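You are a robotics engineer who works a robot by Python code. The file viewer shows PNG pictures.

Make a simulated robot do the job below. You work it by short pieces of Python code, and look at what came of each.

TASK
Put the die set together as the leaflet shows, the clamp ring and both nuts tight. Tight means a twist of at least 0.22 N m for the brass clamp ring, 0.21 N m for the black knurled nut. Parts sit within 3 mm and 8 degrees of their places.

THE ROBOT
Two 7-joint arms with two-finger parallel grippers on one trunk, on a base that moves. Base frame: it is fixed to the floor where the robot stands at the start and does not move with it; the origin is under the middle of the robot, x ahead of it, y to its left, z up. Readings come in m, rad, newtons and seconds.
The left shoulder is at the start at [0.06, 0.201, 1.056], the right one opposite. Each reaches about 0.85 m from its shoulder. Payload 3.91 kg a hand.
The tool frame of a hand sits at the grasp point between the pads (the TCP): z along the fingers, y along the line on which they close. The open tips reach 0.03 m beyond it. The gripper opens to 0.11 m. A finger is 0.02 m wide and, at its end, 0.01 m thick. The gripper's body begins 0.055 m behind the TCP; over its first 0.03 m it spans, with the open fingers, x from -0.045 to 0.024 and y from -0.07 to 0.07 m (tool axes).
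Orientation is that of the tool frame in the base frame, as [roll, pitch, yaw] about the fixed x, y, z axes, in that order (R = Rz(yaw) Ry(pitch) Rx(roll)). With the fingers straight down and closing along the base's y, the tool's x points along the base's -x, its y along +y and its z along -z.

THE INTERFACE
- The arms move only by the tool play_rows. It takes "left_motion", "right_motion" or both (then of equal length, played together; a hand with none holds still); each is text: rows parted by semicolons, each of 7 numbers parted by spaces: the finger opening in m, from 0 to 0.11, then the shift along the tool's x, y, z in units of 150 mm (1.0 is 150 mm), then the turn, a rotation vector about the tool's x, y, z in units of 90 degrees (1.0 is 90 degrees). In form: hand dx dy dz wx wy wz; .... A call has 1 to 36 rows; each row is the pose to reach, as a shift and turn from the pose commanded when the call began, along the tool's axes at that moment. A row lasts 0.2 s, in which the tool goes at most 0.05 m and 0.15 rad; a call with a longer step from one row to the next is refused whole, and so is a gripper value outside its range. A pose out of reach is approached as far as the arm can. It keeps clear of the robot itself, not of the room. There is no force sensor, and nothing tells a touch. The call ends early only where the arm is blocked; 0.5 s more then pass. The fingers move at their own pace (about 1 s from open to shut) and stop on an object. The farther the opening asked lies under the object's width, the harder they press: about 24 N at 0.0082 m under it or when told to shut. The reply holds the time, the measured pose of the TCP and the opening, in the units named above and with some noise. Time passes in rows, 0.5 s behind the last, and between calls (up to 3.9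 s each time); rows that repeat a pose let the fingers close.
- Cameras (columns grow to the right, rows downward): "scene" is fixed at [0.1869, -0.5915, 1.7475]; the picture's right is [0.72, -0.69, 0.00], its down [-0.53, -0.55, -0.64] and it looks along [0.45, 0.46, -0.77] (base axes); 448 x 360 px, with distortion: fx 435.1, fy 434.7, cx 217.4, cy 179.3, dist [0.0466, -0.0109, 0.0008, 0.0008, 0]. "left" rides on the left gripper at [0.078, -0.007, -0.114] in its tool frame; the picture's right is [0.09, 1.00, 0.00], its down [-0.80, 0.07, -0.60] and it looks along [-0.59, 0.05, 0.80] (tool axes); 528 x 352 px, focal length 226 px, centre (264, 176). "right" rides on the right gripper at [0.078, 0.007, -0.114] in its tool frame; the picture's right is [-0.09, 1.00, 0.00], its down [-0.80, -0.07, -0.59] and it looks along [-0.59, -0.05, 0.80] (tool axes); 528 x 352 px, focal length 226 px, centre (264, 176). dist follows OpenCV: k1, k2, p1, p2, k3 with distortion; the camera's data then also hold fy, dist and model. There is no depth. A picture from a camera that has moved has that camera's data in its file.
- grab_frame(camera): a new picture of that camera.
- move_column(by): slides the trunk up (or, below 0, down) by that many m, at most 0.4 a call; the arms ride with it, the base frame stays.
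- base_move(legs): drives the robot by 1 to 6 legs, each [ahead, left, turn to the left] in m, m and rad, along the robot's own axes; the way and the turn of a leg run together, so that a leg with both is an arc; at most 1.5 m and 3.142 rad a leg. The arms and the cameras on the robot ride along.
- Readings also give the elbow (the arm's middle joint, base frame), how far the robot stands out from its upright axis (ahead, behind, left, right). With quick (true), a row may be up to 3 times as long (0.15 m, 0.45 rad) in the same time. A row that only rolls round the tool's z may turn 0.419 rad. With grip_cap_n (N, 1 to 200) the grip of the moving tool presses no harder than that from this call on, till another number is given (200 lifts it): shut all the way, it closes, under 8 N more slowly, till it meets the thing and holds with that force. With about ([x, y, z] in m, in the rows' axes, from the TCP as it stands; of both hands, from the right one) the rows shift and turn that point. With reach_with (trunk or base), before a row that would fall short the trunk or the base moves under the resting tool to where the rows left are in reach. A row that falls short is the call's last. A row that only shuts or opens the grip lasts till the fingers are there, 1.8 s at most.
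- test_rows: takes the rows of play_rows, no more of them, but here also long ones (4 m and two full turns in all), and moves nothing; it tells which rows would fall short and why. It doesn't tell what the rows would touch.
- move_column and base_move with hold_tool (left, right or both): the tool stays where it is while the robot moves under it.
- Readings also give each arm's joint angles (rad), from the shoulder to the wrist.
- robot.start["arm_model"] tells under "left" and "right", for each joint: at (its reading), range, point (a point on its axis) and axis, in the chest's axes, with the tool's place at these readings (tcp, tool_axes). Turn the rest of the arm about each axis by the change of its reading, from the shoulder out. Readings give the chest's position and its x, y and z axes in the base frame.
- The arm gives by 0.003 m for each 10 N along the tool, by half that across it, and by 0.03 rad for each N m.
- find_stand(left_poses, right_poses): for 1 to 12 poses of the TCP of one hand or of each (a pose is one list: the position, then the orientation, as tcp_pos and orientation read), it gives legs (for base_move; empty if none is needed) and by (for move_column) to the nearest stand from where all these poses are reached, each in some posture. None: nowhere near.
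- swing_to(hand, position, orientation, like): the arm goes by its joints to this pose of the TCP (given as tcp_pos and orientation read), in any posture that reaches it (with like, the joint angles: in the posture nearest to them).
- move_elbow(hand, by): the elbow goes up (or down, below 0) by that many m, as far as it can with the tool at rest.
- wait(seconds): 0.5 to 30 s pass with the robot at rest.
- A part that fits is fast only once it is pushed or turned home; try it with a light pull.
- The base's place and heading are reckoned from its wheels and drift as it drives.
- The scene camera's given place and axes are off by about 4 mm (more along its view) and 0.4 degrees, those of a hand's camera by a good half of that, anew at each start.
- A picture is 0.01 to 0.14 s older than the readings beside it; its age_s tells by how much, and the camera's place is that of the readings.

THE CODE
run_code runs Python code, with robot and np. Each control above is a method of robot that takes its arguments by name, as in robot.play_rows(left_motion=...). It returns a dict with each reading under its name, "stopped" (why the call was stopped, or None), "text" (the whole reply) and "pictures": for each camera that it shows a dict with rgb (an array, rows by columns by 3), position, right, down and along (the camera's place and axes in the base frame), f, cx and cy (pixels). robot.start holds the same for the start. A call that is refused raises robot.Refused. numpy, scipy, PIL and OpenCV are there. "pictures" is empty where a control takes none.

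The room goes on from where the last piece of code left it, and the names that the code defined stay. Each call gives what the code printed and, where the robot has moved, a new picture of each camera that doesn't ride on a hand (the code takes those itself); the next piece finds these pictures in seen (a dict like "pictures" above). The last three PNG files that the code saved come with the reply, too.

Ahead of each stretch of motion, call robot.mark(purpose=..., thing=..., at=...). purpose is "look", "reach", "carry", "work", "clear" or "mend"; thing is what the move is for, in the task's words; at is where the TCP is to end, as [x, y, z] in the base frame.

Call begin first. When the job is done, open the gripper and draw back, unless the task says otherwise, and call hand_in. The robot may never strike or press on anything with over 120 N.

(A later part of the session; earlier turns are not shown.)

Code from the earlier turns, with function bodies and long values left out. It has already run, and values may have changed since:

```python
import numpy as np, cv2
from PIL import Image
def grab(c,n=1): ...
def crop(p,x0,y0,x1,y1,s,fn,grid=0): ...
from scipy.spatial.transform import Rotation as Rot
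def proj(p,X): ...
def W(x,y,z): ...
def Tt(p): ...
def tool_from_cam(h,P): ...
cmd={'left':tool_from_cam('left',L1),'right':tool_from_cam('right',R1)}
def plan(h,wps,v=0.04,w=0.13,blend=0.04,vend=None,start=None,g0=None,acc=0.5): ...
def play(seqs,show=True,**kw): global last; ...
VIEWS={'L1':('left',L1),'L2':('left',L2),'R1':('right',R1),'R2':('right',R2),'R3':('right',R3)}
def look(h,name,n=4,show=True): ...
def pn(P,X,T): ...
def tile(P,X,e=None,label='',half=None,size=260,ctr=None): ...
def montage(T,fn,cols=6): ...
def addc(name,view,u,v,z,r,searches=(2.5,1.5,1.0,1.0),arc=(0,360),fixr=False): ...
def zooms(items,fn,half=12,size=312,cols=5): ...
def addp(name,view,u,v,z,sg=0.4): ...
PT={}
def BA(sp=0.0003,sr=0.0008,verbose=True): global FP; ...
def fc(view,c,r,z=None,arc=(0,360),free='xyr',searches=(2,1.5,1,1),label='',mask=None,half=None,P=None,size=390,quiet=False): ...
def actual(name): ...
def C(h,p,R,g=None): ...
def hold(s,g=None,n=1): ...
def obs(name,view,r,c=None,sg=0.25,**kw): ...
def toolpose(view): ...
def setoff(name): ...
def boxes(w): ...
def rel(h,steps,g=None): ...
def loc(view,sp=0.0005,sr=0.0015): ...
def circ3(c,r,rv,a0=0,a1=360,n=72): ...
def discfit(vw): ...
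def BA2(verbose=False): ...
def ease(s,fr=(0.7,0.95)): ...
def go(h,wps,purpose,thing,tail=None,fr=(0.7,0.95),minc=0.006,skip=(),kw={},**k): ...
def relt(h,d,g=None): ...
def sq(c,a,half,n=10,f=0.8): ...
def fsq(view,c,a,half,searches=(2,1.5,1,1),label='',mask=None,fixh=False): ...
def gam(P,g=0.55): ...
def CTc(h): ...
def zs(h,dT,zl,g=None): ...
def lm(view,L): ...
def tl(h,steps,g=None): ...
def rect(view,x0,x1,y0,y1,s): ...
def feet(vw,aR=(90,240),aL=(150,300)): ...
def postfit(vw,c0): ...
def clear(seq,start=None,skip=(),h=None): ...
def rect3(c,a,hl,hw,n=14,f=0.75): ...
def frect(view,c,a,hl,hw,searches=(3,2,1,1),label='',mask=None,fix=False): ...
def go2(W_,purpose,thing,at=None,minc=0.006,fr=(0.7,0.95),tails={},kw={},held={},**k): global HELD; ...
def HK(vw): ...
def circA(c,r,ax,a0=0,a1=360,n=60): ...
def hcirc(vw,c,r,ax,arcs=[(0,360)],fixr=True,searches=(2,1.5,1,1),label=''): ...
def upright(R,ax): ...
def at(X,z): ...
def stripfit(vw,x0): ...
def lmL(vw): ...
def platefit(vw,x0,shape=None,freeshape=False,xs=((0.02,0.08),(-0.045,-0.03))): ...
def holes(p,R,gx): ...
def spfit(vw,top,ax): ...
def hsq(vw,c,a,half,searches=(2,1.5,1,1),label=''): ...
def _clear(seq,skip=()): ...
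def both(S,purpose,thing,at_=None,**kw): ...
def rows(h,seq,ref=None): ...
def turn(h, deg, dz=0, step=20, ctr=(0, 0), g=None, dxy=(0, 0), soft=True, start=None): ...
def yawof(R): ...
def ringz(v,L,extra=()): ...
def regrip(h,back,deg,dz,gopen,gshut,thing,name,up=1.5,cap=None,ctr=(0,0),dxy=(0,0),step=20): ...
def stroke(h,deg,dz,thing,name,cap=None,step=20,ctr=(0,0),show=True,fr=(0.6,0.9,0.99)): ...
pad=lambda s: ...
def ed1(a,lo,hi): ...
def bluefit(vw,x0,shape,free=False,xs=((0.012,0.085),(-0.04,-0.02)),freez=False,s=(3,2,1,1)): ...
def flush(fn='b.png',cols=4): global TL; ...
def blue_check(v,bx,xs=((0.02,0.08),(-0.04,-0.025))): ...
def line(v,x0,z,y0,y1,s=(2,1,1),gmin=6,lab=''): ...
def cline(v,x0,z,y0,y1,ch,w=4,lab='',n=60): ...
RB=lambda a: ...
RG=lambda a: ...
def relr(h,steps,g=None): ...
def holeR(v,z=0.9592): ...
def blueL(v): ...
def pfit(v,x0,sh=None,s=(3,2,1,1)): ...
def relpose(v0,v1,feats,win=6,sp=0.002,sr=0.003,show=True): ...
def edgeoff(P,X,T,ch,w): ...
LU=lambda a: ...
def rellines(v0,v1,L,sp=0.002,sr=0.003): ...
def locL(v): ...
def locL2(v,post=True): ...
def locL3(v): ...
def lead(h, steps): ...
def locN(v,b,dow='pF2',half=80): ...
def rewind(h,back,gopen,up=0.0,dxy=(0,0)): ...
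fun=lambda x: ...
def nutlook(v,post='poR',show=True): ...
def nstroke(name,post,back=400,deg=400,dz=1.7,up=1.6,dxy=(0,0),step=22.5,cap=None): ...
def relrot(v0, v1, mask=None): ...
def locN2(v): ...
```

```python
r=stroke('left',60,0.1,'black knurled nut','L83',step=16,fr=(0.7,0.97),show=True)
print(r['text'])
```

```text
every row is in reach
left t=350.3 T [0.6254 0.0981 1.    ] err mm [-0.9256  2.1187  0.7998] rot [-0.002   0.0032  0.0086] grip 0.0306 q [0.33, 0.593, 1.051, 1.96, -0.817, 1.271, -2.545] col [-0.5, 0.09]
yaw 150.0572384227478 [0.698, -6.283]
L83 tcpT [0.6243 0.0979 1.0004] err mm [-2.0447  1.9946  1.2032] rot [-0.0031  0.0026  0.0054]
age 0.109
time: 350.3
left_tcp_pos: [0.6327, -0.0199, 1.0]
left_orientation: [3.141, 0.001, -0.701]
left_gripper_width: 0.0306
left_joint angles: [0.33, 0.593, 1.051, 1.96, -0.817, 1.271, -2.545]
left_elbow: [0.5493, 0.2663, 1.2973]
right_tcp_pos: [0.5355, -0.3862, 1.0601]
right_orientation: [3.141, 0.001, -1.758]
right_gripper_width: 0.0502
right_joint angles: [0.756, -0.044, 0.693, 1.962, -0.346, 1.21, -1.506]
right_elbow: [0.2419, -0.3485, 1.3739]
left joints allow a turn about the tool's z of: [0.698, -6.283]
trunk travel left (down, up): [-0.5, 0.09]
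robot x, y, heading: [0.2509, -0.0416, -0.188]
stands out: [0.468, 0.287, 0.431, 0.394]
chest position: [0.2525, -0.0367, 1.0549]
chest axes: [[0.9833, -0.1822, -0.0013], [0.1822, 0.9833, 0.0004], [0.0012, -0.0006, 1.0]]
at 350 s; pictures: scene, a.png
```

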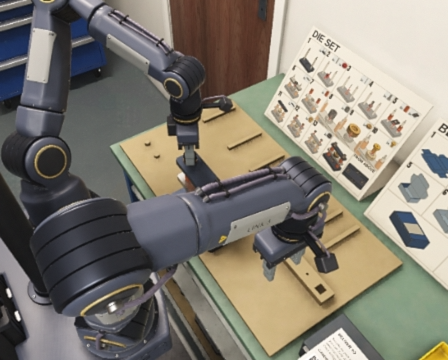

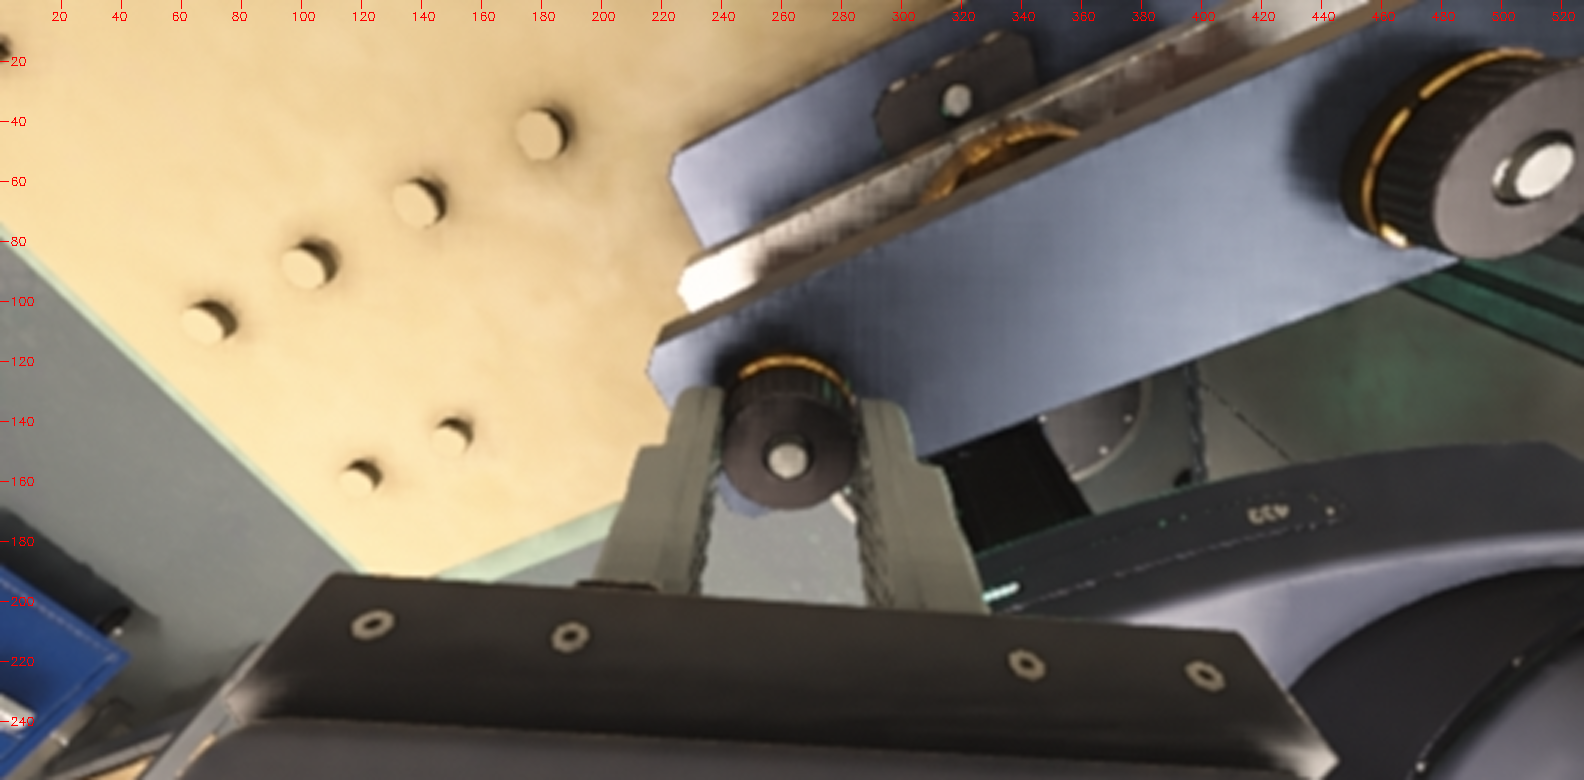

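```python
def avgread(h,n=10):
    E=[];Q=[]
    for i in range(n):
        r=robot.grab_frame(camera=h)
        P=r['pictures'][h]
        p,R=tool_from_cam(h,P)
        E.append(np.r_[Tt(p-cmd[h][0])*1000,Tt(Rot.from_matrix(R@cmd[h][1].T).as_rotvec())*1000])
    E=np.array(E);print(E.round(2));print('mean',E.mean(0).round(2),'sd',E.std(0).round(2),r.get('time'),list(r.keys()))
    return E
E0=avgread('left',8)
```

```text
[[-2.04  1.99  1.2  -3.15  2.56  5.39]
 [-2.04  1.99  1.2  -3.15  2.56  5.39]
 [-2.04  1.99  1.2  -3.15  2.56  5.39]
 [-2.04  1.99  1.2  -3.15  2.56  5.39]
 [-2.04  1.99  1.2  -3.15  2.56  5.39]
 [-2.04  1.99  1.2  -3.15  2.56  5.39]
 [-2.04  1.99  1.2  -3.15  2.56  5.39]
 [-2.04  1.99  1.2  -3.15  2.56  5.39]]
mean [-2.04  1.99  1.2  -3.15  2.56  5.39] sd [0. 0. 0. 0. 0. 0.] None ['stopped', 'text', 'taken', 'pictures']
at 350 s; pictures: none, as the robot has not moved
```

```python
s=rel('left',[(0,0,0.3)],0.05);s+=hold(s)
robot.mark(purpose='clear',thing='black knurled nut',at=s[-1][0].tolist())
r=play({'left':s})
P=look('left','L84',show=False);print('age',P['age_s']);crop(P,0,0,528,260,3,'a.png',20)
x=relrot('L83','L84')
```

```text
left t=351.6 T [0.6256 0.0985 1.0005] err mm [-0.7052  2.5675  0.9998] rot [-0.0029  0.0037 -0.0014] grip 0.0508 q [0.33, 0.593, 1.054, 1.958, -0.817, 1.274, -2.555] col [-0.5, 0.09]
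L84 tcpT [0.6235 0.098  1.001 ] err mm [-2.8117  2.0002  1.475 ] rot [-0.0019  0.0058 -0.003 ]
age 0.123
L83 -> L84 rot mrad [ -2.979   -2.7835 -19.3558] shift [-0.2297  0.5152  1.4056] 14283
at 352 s; pictures: scene, a.png
```

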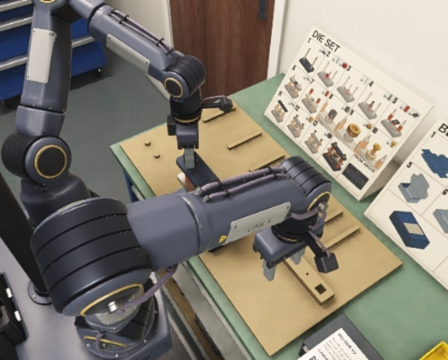

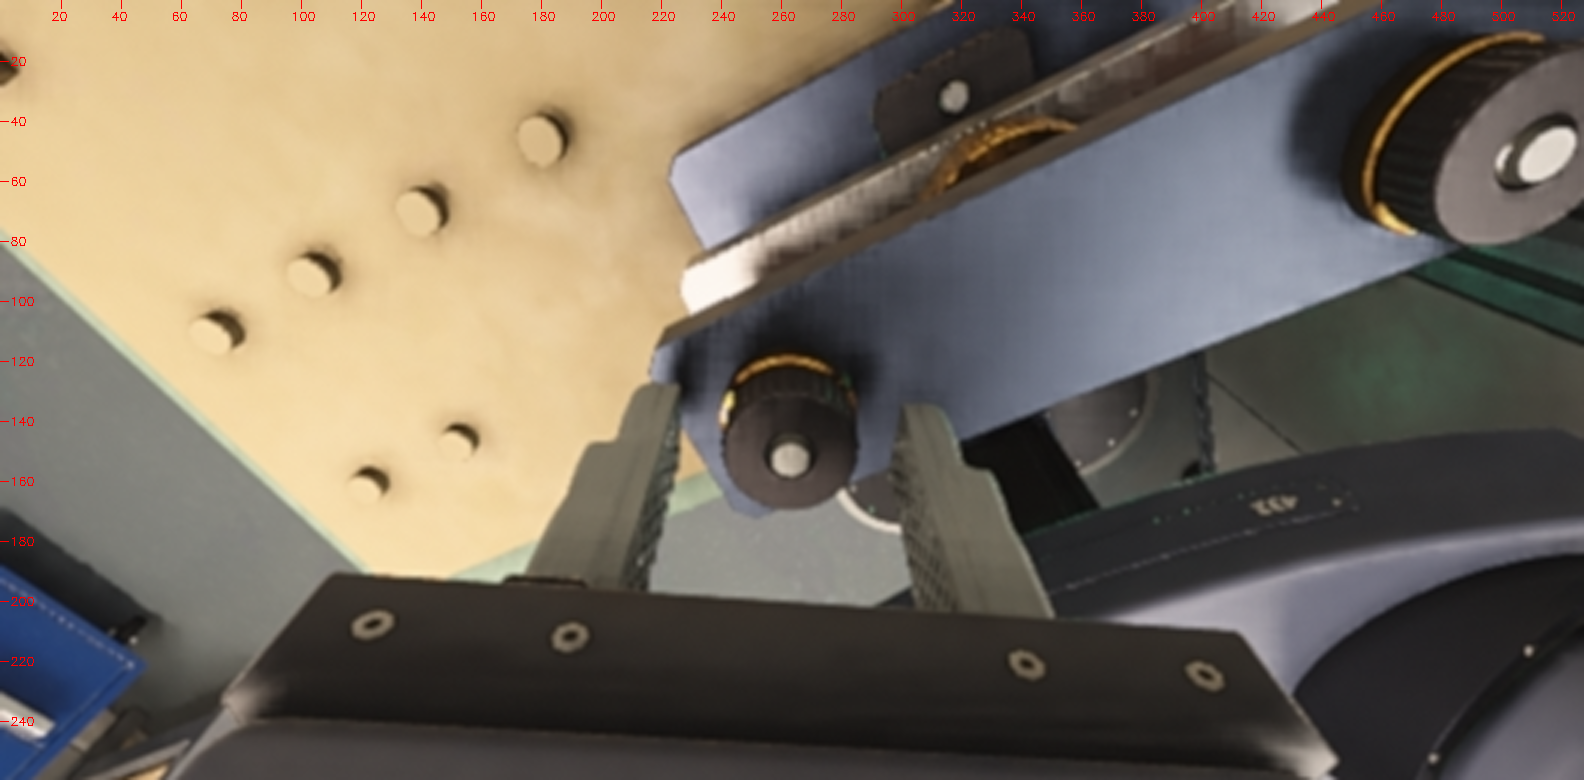

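```python
P=grab('left',8)
crop(P,225,105,305,180,14,'a.png',5)
crop(P,435,0,528,100,12,'b.png',5)
```

```text
at 352 s; pictures: a.png, b.png
```

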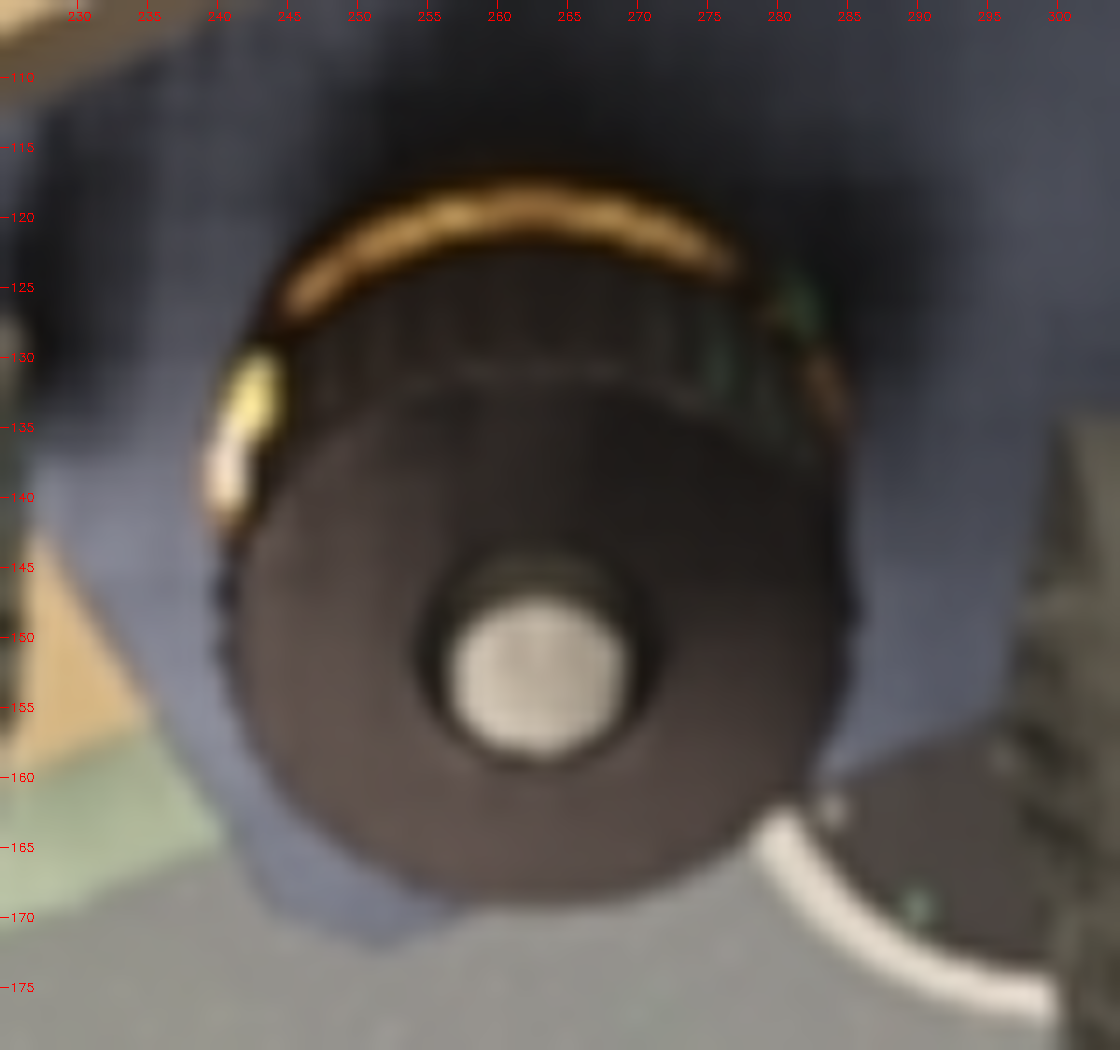

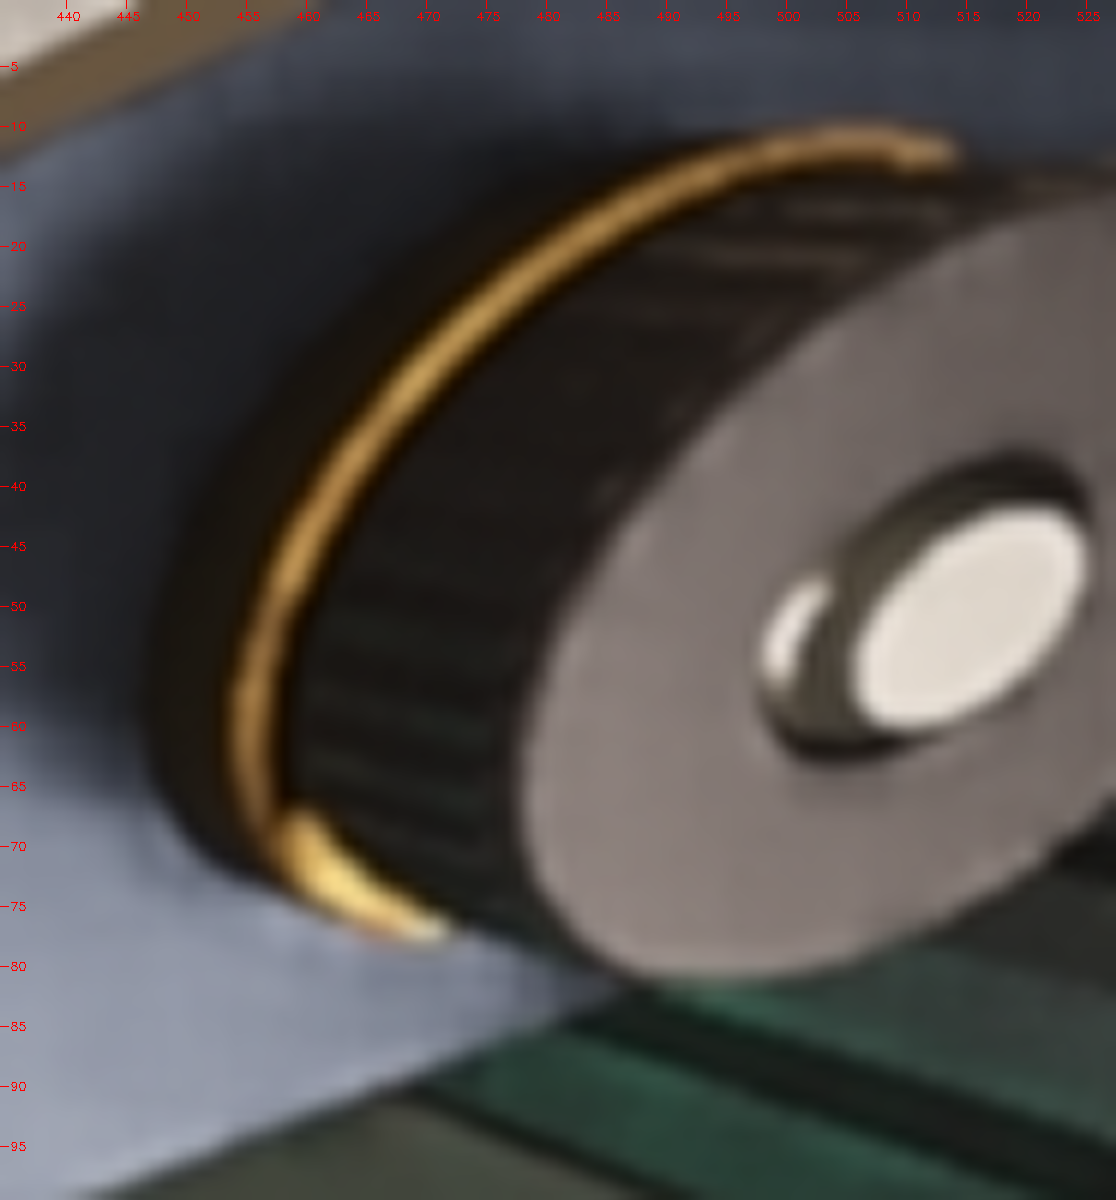

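```python
for k in list(VIEWS)[-30:]:
    h,Pv=VIEWS[k]
    if h=='left': print(k,Tt(Pv['cmd'][0]).round(4),round(yawof(Pv['cmd'][1]),1),Pv['grip'])
nutlook('L85','poL',show=False)
```

```text
L55 [0.6292 0.0957 1.017 ] -179.9 0.0329
L56 [0.6303 0.0958 1.0082] -179.9 0.0329
L57 [0.6303 0.0958 0.9997] -179.9 0.0329
L58 [0.6303 0.0958 0.9894] -179.9 0.0504
L59 [0.765  0.1974 0.8472] -39.9 0.0504
L60 [0.7652 0.1979 0.8437] -39.9 0.0303
L61 [ 0.6259 -0.0481  1.0207] 115.1 0.0303
L62 [ 0.6265 -0.0492  1.0137] 115.1 0.0303
L63 [ 0.6265 -0.0492  1.0112] 115.1 0.0303
L64 [ 0.6266 -0.0494  1.0114] 155.1 0.0424
L65 [ 0.6262 -0.0486  1.0026] -44.9 0.0303
L66 [ 0.6262 -0.0486  1.0022] 115.1 0.0303
L67 [ 0.6262 -0.0486  1.0022] 115.1 0.0303
L68 [ 0.6262 -0.0486  1.0013] 115.1 0.03
L69 [ 0.6262 -0.0486  0.9999] 115.1 0.0304
L70 [ 0.6262 -0.0486  1.0005] 115.1 0.041
L71 [ 0.6262 -0.0486  0.9992] -44.9 0.0305
L72 [ 0.6262 -0.0486  0.9995] -44.9 0.0504
L73 [0.7655 0.363  0.8472] 50.1 0.0504
L74 [0.7651 0.3632 0.8446] 50.1 0.03
L75 [0.6261 0.0957 1.0207] 150.1 0.03
L76 [0.6258 0.0967 1.0122] 150.1 0.03
L77 [0.6263 0.0959 1.0036] 150.1 0.03
L78 [0.6264 0.0959 1.0027] 110.2 0.03
L79 [0.6264 0.0959 1.0028] 120.1 0.03
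L80 [0.6262 0.0963 1.0013] 120.1 0.03
L81 [0.6262 0.0963 0.9998] 120.1 0.0302
L82 [0.6263 0.096  0.9993] -149.9 0.0303
L83 [0.6263 0.096  0.9992] 150.1 0.0306
L84 [0.6263 0.096  0.9995] 150.1 0.0508
L85 tcpT [0.6235 0.098  1.001 ] err mm [-2.8117  2.0002  1.475 ] rot [-0.0019  0.0058 -0.003 ]
top L85 [-0.4905  0.5559 19.    ] d 30.60 med 0.12
stud L85 [ 0.4017  0.6393 15.6711] d 8.19 med 0.10
stud top below nut top by -1.82 mm
at 352 s; pictures: b.png
```

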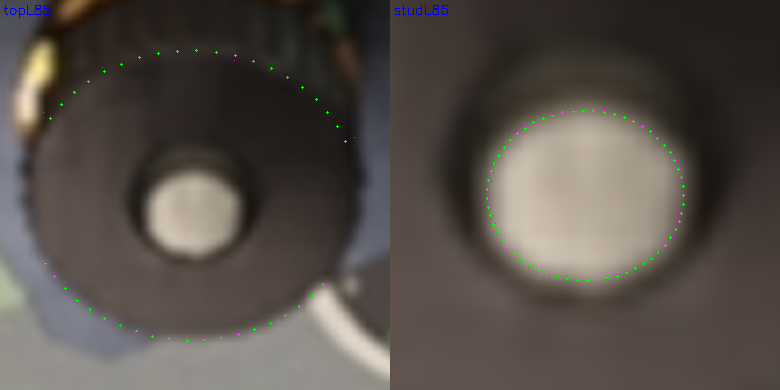

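```python
ims=[]
for k in ('L69','L70','L72','L81','L82','L85'):
    Pv=VIEWS[k][1];im=np.clip(Pv['rgb'],0,255)[105:180,225:305]
    im=(255*(im/255.)**0.6).astype(np.uint8);im=cv2.resize(im,None,fx=7,fy=7,interpolation=cv2.INTER_CUBIC);cv2.putText(im,k,(5,20),0,0.7,(255,0,0),2);ims.append(im)
Image.fromarray(np.vstack([np.hstack(ims[:3]),np.hstack(ims[3:])])).save('a.png')
import matplotlib
```

```text
Traceback (most recent call last):
  File "code215", line 6, in <module>
    import matplotlib
ModuleNotFoundError: No module named 'matplotlib'
at 352 s; pictures: a.png
```

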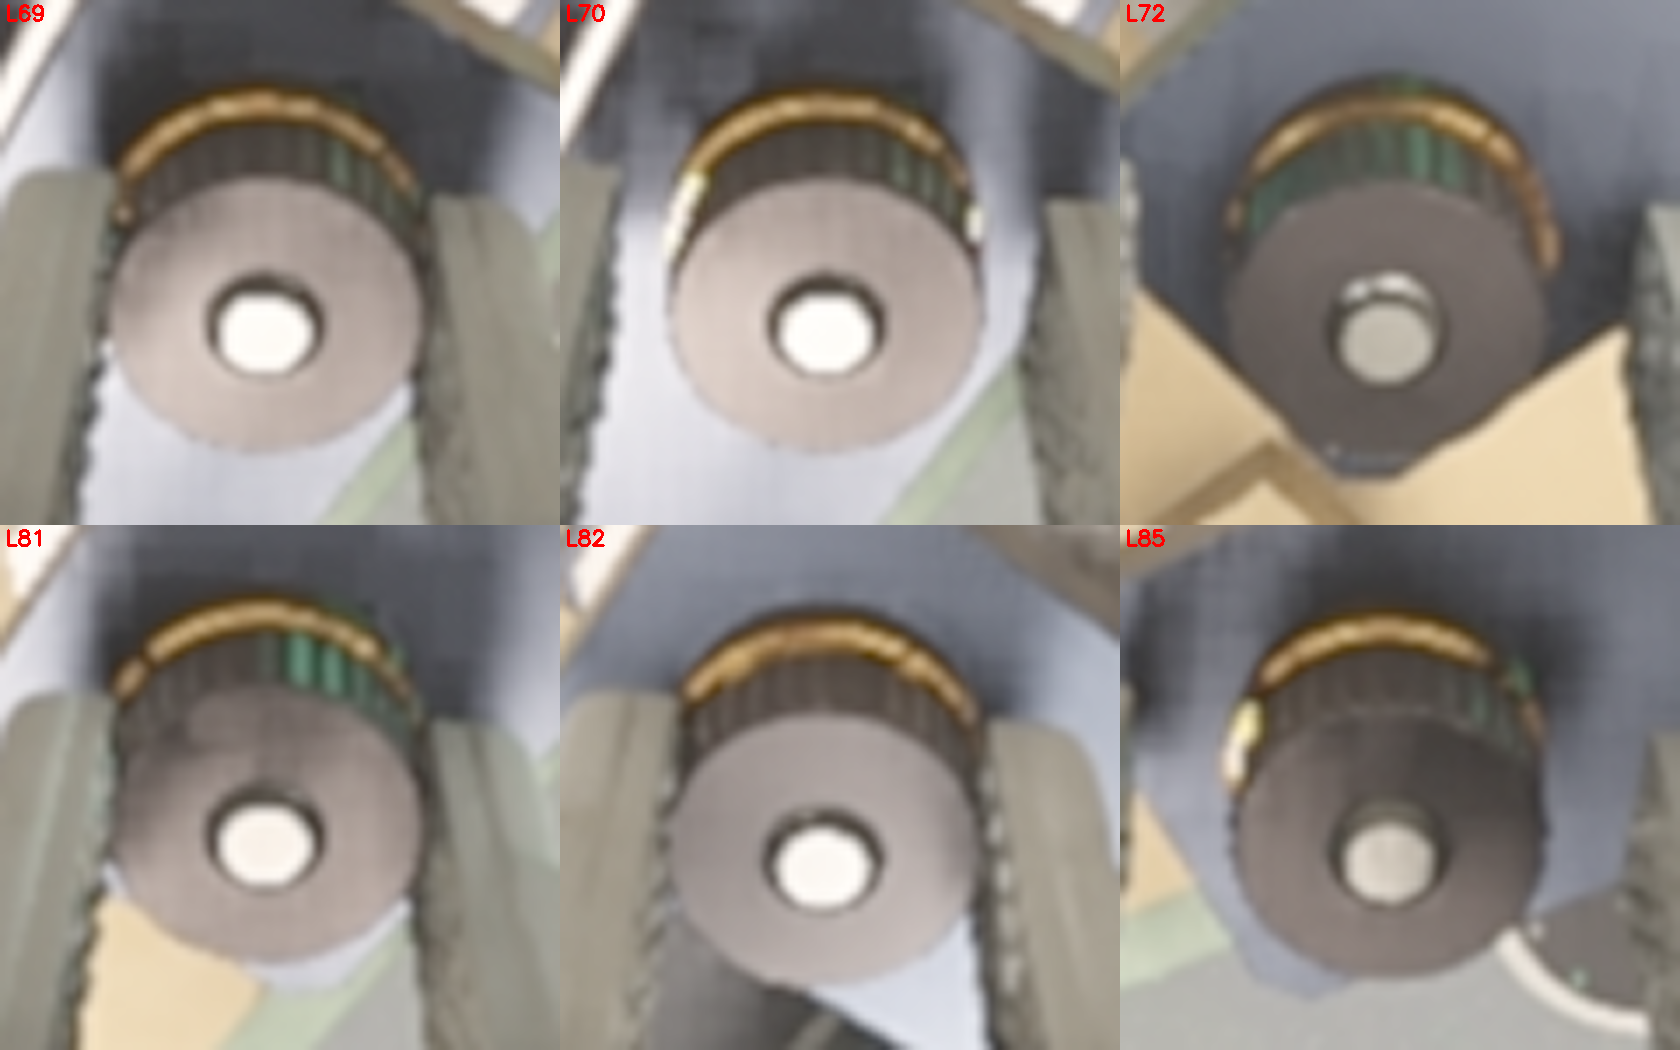

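```python
def nutfit(v,post,show=True):
    p,R=toolpose(v);K=HK(v);ax=R.T@np.array([0,0,-1.]);out={}
    c0=R.T@(at(PT[post],0.9853)-p)
    w=proj(K,c0)[0]
    if not(12<w[0]<520 and 12<w[1]<185): print(v,post,'not in view',w);return None
    cs=hcirc(v,c0,0.0041,ax,fixr=False,label='stud',searches=(4,3,2,1,1))
    out['stud']=cs;out['R']=R;out['cam']=K['position'];out['ax']=ax
    return out
TL=[]
NF={}
for v in ('L69','L70','L71','L72','L75','L76','L77','L78','L79','L80','L81','L82','L83','L85'):
    for post in ('poR','poL'):
        if post=='poL' and v not in ('L81','L82','L83','L85'): continue
        o=nutfit(v,post)
        if o is not None: NF[v,post]=o
flush('b.png',5)
```

```text
stud L69 [ 0.255   0.2483 16.671 ] d 8.48 med 0.13
stud L70 [ 0.0417  0.3976 17.0607] d 8.47 med 0.09
stud L71 [ 0.5906  0.1469 14.8207] d 8.23 med 0.11
stud L72 [ 0.166   0.4406 15.027 ] d 8.34 med 0.10
stud L75 [ 70.595  124.1584  36.7359] d 8.35 med 0.10
stud L76 [ 72.262  125.3912  29.0204] d 8.39 med 0.10
stud L77 [ 71.9563 124.6312  21.7527] d 8.31 med 0.11
L78 poR not in view [ 431.2137 -172.6448]
L79 poR not in view [ 472.9574 -113.5394]
L80 poR not in view [ 480.5904 -118.4185]
L81 poR not in view [ 486.9062 -123.6162]
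stud L81 [ 1.9401  0.1488 16.3082] d 8.41 med 0.10
L82 poR not in view [393.6183 233.9337]
stud L82 [ 0.0197  0.102  15.2928] d 8.44 med 0.11
stud L83 [ 70.0656 126.3508  15.2692] d 8.26 med 0.11
stud L83 [ 0.4706  0.1553 15.1036] d 8.22 med 0.11
stud L85 [ 72.4371 125.3456  15.6577] d 8.26 med 0.12
stud L85 [ 0.3993  0.6389 15.6751] d 8.20 med 0.10
at 352 s; pictures: b.png
```

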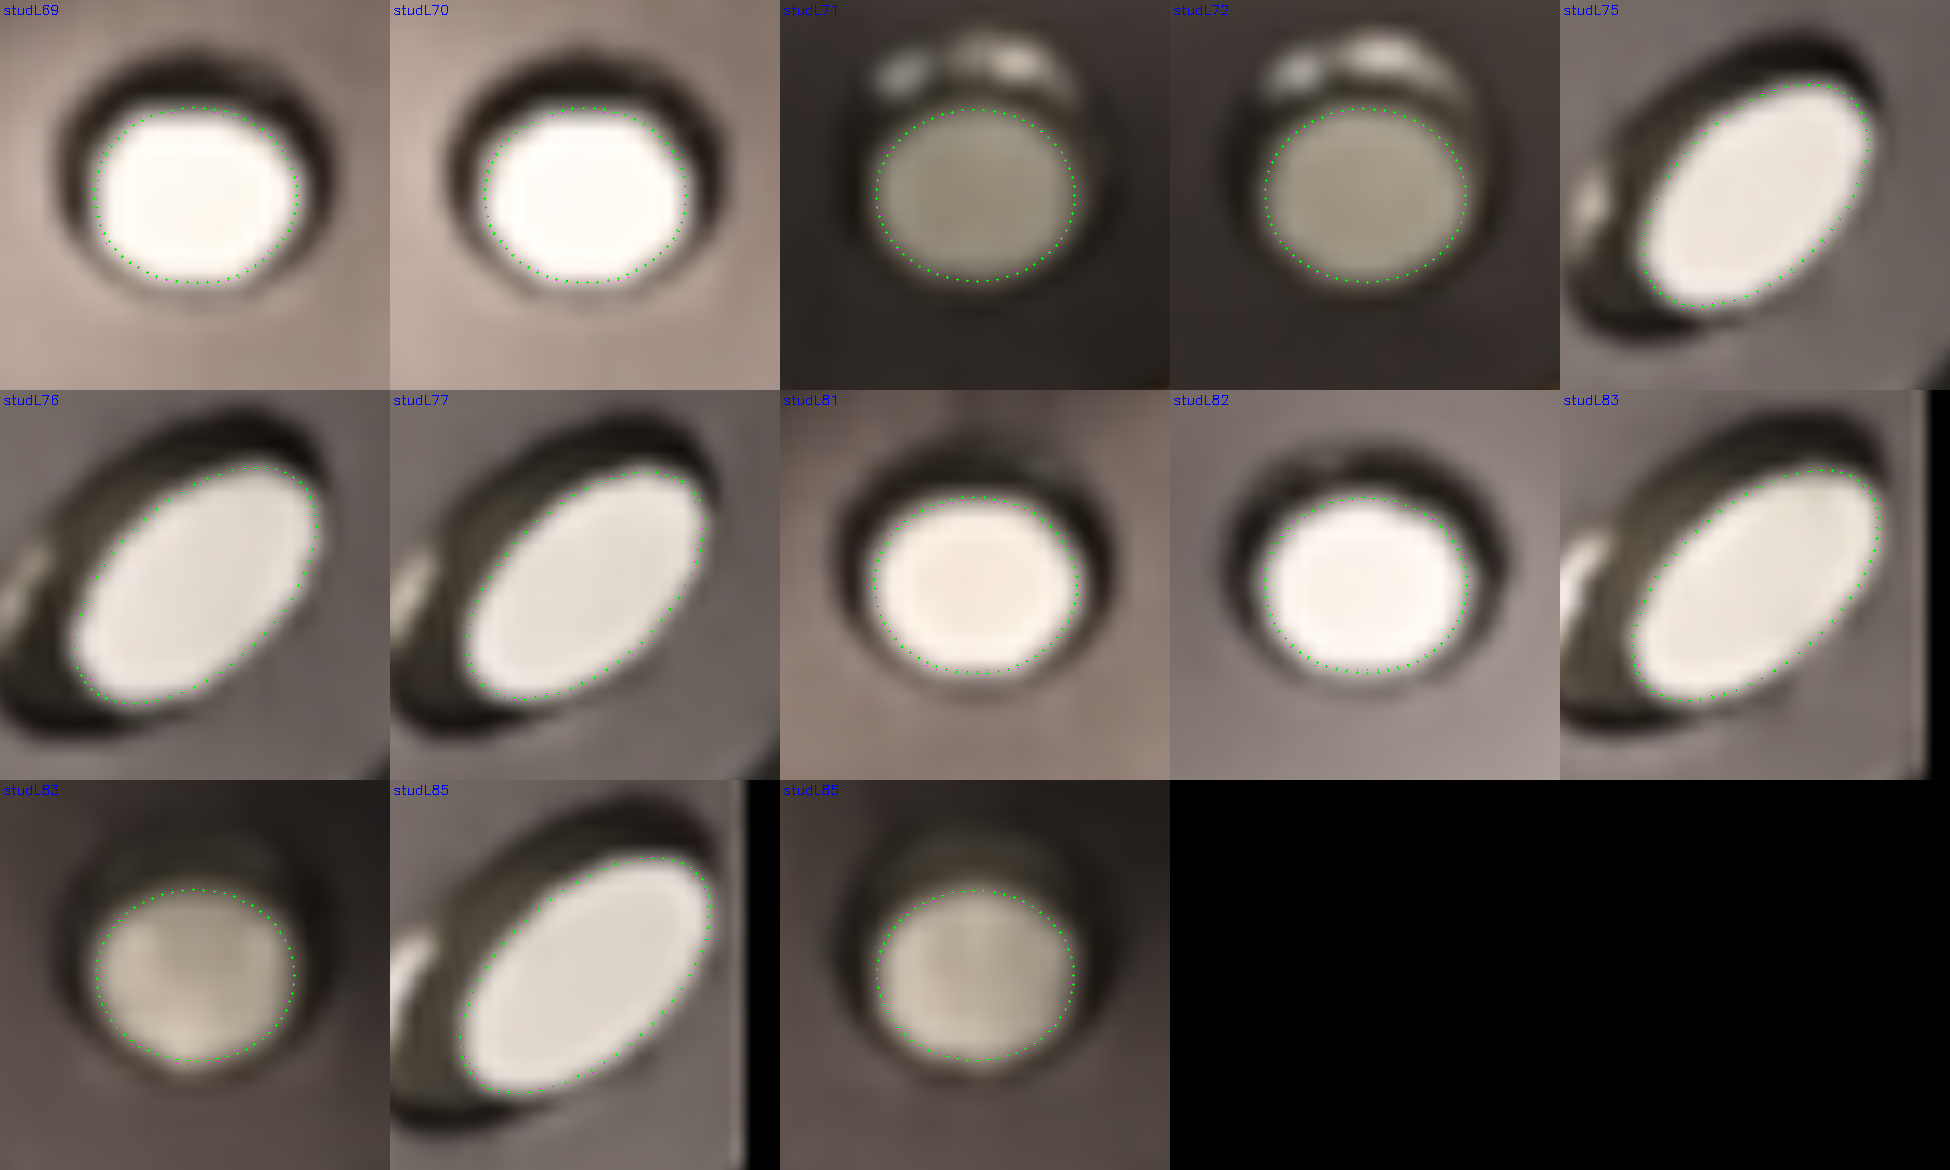

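```python
TL=[]
for (v,post),o in NF.items():
    c0=o['stud']+o['ax']*0.0025
    direct=np.hypot(*o['stud'][:2])<0.01
    arcs=[(-60,60),(120,240)] if direct else [(0,20),(175,360)]
    if not direct: arcs=[(190,375)]
    o['top']=hcirc(v,c0,0.0153,o['ax'],fixr=direct==False,arcs=arcs,label='top'+post,searches=(3,2,1,1))
flush('b.png',5)
def solve(keys,part='top'):
    A=[];b=[]
    for k in keys:
        o=NF[k];R=o['R'];d=o[part]-o['cam'];d/=np.linalg.norm(d);M=np.eye(3)-np.outer(d,d)
        # point = stud + R^T dW lies on the ray
        A.append(M@R.T);b.append(M@(o[part]-o['stud']))
        # concentric height
        a=M@o['ax'];h=a@b[-1]/(a@a);print(k,'concentric depth %.2f'%(h*1000),'side res %.2f'%(np.linalg.norm(b[-1]-a*h)*1000))
    x=np.linalg.lstsq(np.vstack(A),np.hstack(b),rcond=None)[0];print('offset T mm',Tt(x)*1000)
solve([k for k in NF if k[1]=='poR' and k[0] not in('L69','L70')])
solve([k for k in NF if k[1]=='poR' and k[0] in('L69','L70')])
solve([k for k in NF if k[1]=='poL' and k[0]!='L81'])
solve([('L81','poL')])
```

```text
toppoR L69 [-0.2927  0.2361 19.1707] d 30.97 med 0.11
toppoR L70 [-0.492   0.3393 19.5608] d 30.99 med 0.12
toppoR L71 [ 0.9802 -0.0813 17.3192] d 30.91 med 0.19
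toppoR L72 [ 0.5895  0.4261 17.5269] d 30.79 med 0.31
toppoR L75 [ 70.5152 124.6723  39.234 ] d 30.60 med 0.14
toppoR L76 [ 72.3399 125.7699  31.5209] d 30.60 med 0.14
toppoR L77 [ 71.9996 125.0688  24.2517] d 30.60 med 0.13
toppoL L81 [ 1.6862  0.072  18.8085] d 30.67 med 0.13
toppoL L82 [-0.4339  0.1693 17.7927] d 30.68 med 0.13
toppoR L83 [ 70.0564 126.6702  17.7696] d 30.60 med 0.12
toppoL L83 [ 0.125  -0.0007 17.6034] d 30.21 med 0.15
toppoR L85 [ 72.4208 125.6942  18.1584] d 30.60 med 0.13
toppoL L85 [-0.009   0.5318 18.1763] d 30.47 med 0.13
('L71', 'poR') concentric depth 3.18 side res 0.19
('L72', 'poR') concentric depth 3.22 side res 0.02
('L75', 'poR') concentric depth 1.89 side res 0.04
('L76', 'poR') concentric depth 2.08 side res 0.11
('L77', 'poR') concentric depth 2.03 side res 0.07
('L83', 'poR') concentric depth 2.17 side res 0.01
('L85', 'poR') concentric depth 2.14 side res 0.01
offset T mm [-0.1903 -0.1523 -2.4656]
('L69', 'poR') concentric depth 1.56 side res 0.05
('L70', 'poR') concentric depth 1.59 side res 0.09
offset T mm [ -7.0599  12.4606 -26.1918]
('L82', 'poL') concentric depth 1.72 side res 0.03
('L83', 'poL') concentric depth 1.93 side res 0.18
('L85', 'poL') concentric depth 1.81 side res 0.13
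offset T mm [ 0.2009  0.0569 -1.5299]
('L81', 'poL') concentric depth 2.06 side res 0.09
offset T mm [ 0.576  -0.6804 -0.5057]
at 352 s; pictures: b.png
```

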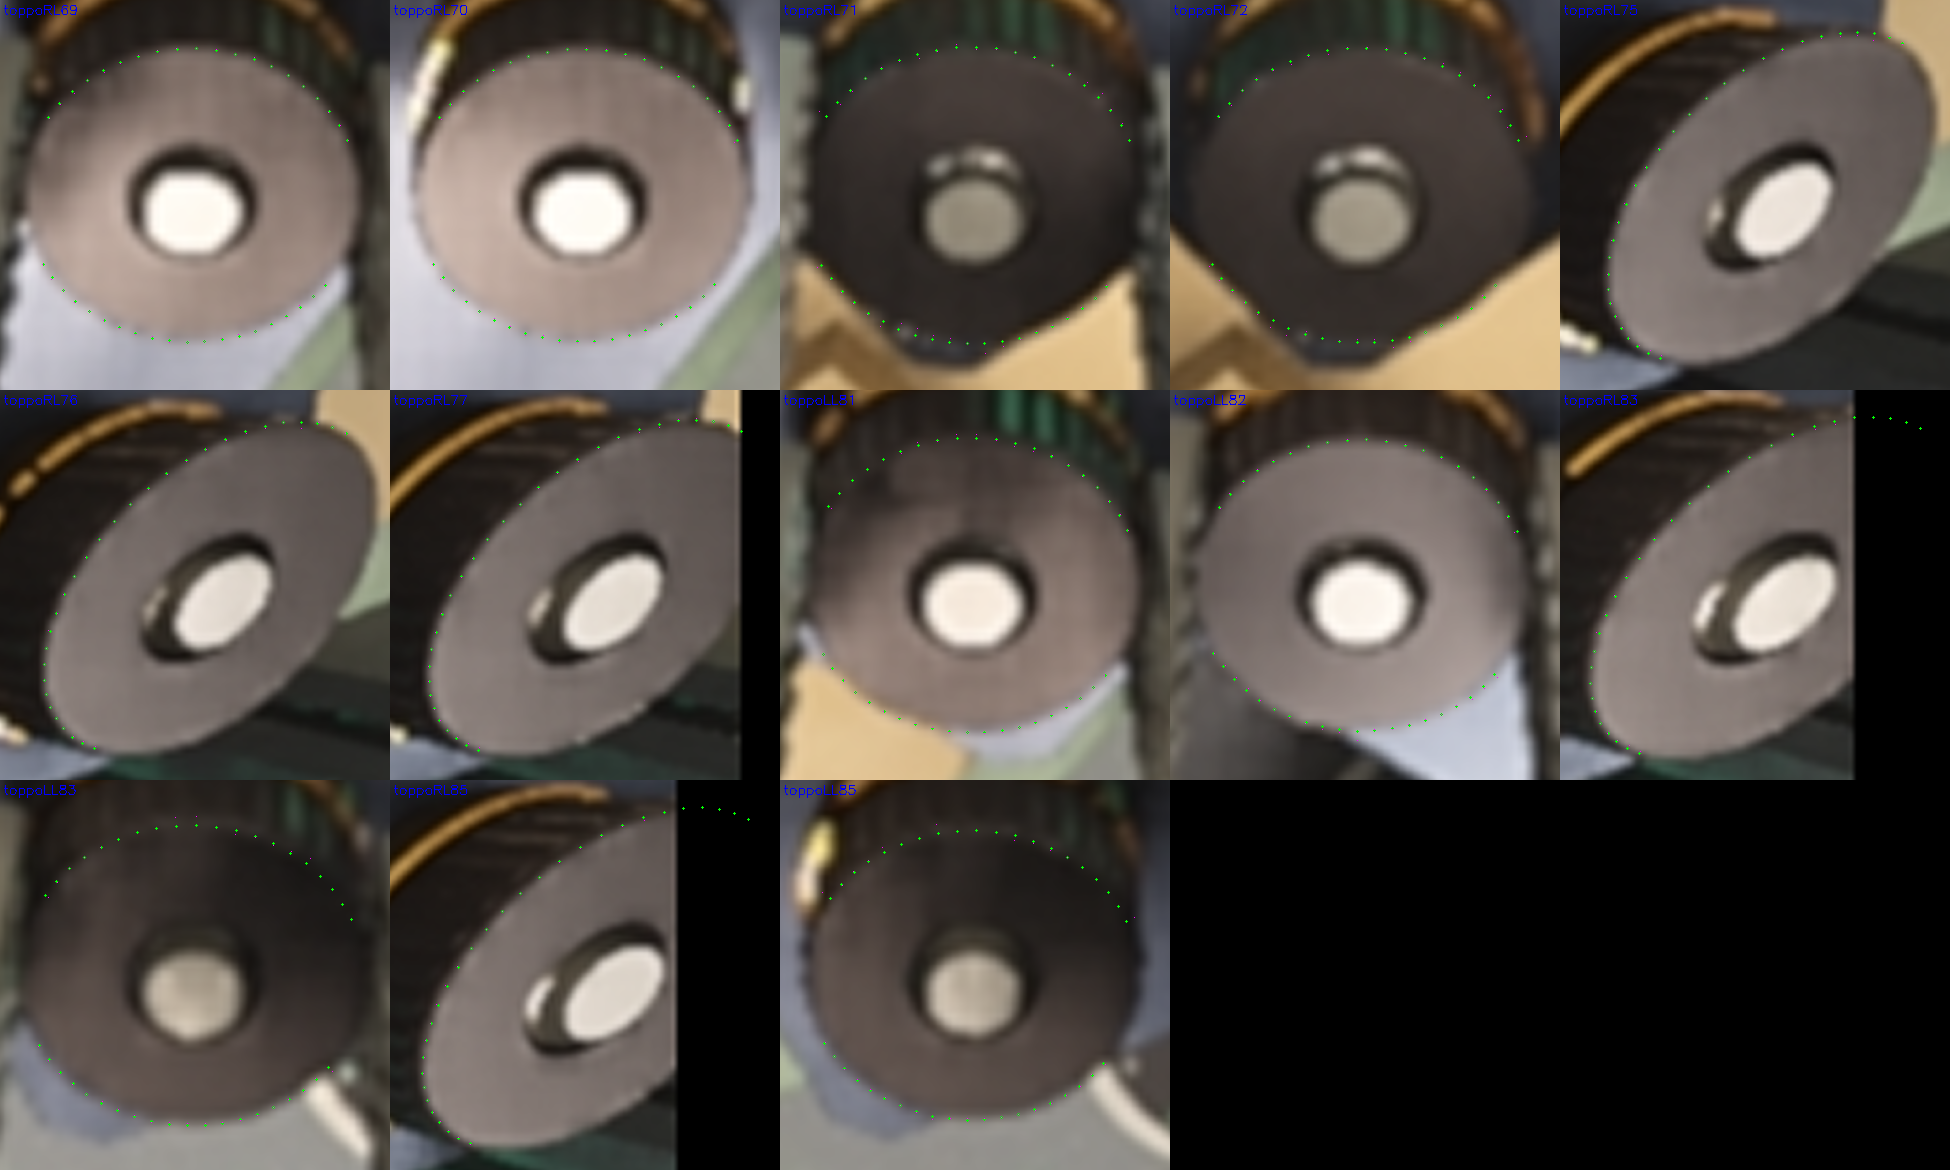

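```python
p0,R0_=cmd['left']
s=plan('left',[(at(p0,1.05),None,0.05),(W(0.60,0.27,1.07),None,0.05)],vend=0.34)
r=both({'left':s},'clear','black knurled nut')
P=look('left','L86',n=6,show=False);crop(P,0,0,528,260,3,'a.png',20)
S=grab('scene',8);crop(S,130,110,300,280,7,'b.png',10)
```

```text
every row is in reach
left t=353.8 T [0.599  0.2753 1.0706] err mm [-1.0309  5.2542  0.6   ] rot [-0.0005 -0.0046  0.0036] grip 0.0508 q [1.349, 0.504, 1.82, 1.957, -0.787, 1.555, -3.007] col [-0.5, 0.09]
L86 tcpT [0.5985 0.2737 1.0702] err mm [-1.5227  3.7047  0.1625] rot [-0.0018 -0.0043  0.0043]
at 354 s; pictures: scene, a.png, b.png
```

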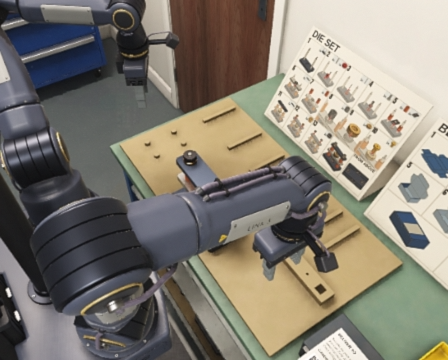

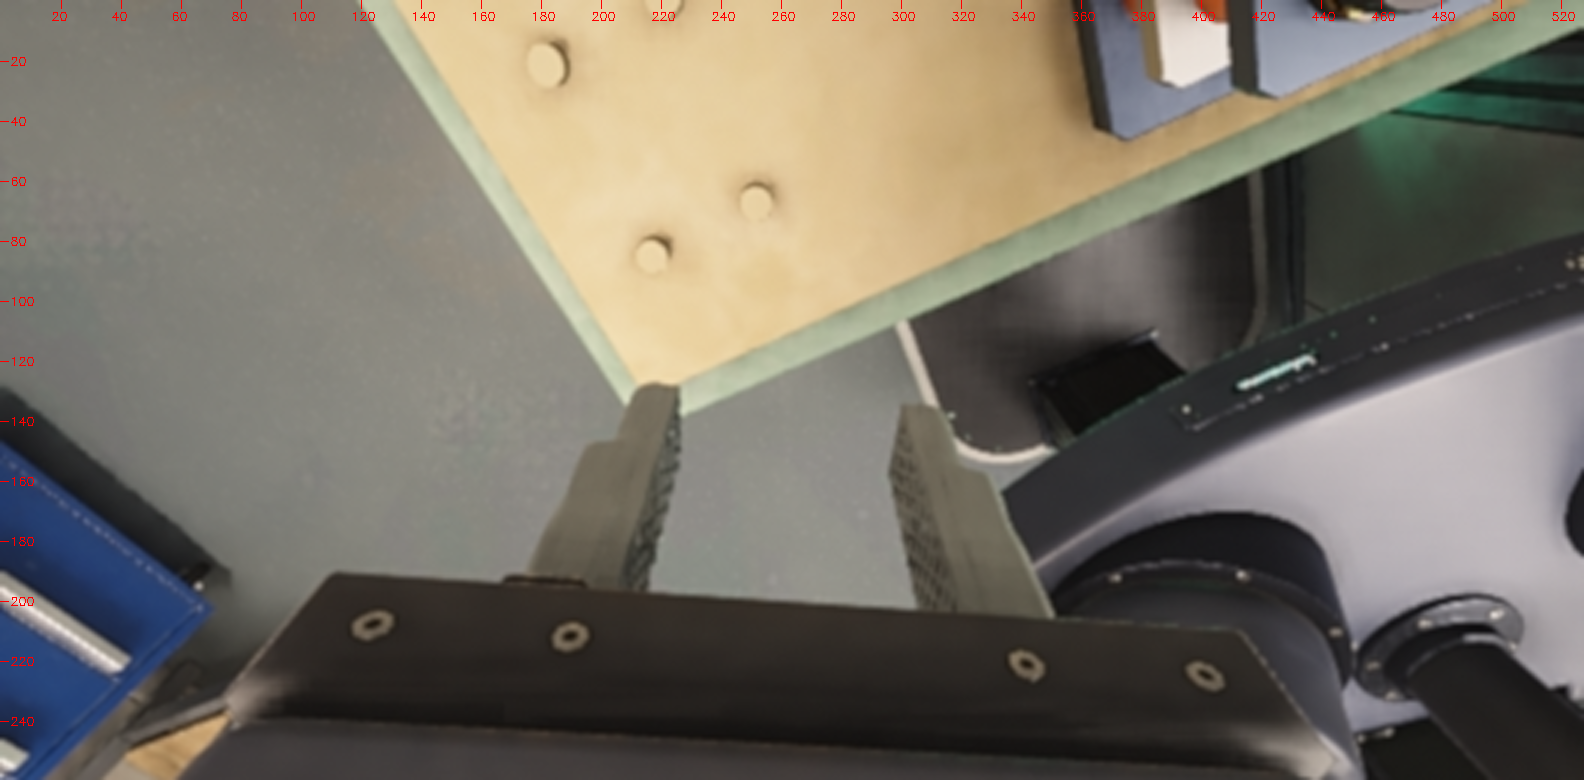

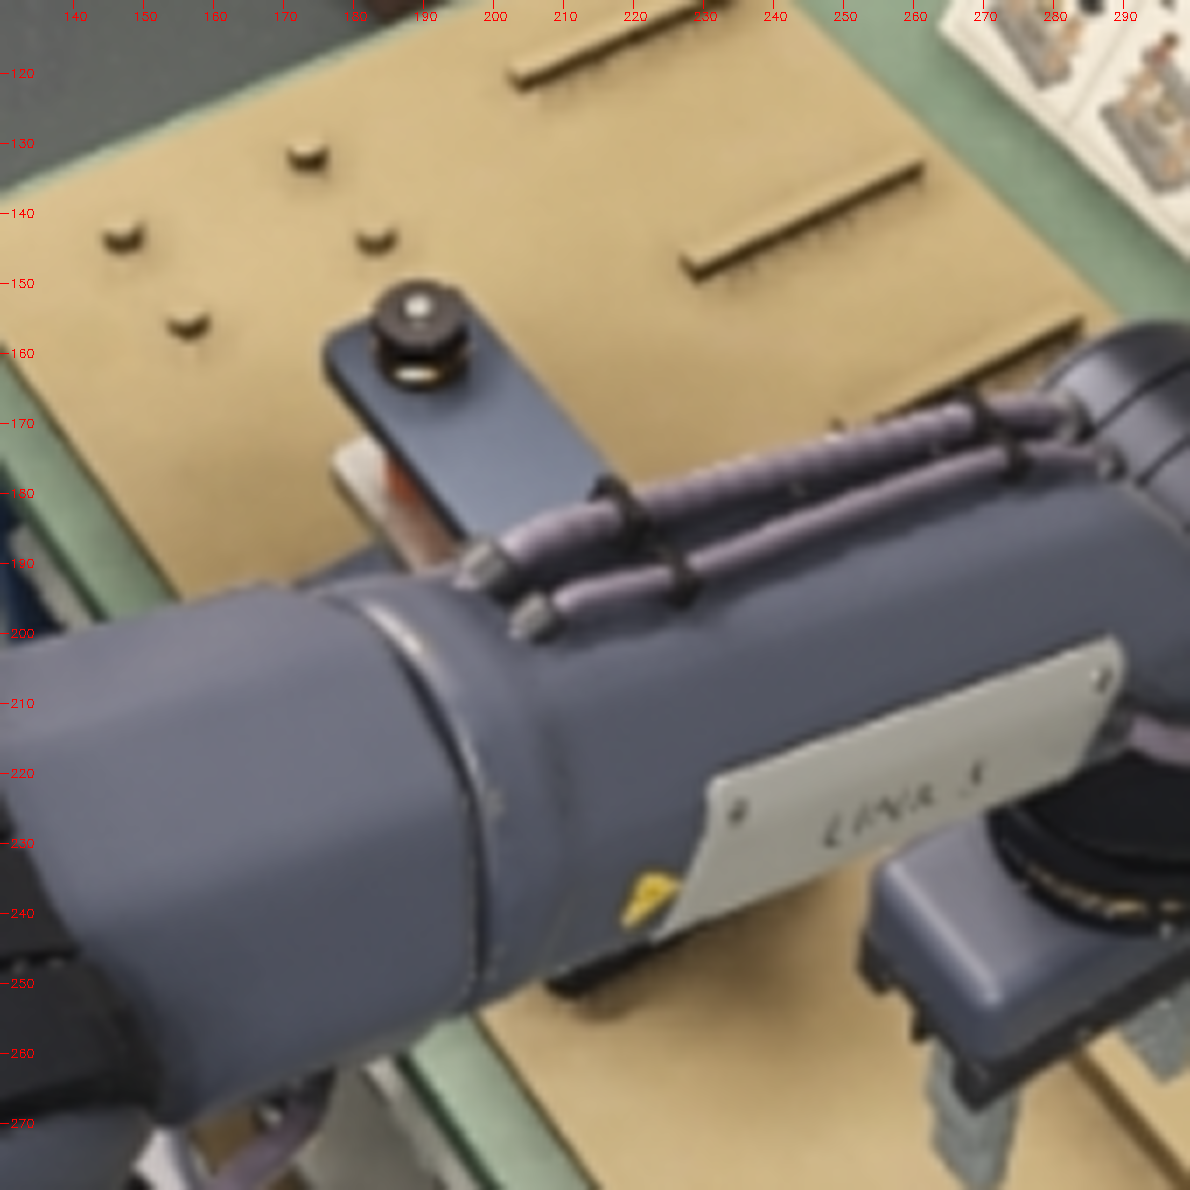

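```python
Pr=grab('right',6);crop(Pr,0,0,528,352,3,'a.png',20)
S=grab('scene',12);crop(S,258,22,420,202,8,'b.png',0)
```

```text
at 354 s; pictures: a.png, b.png
```

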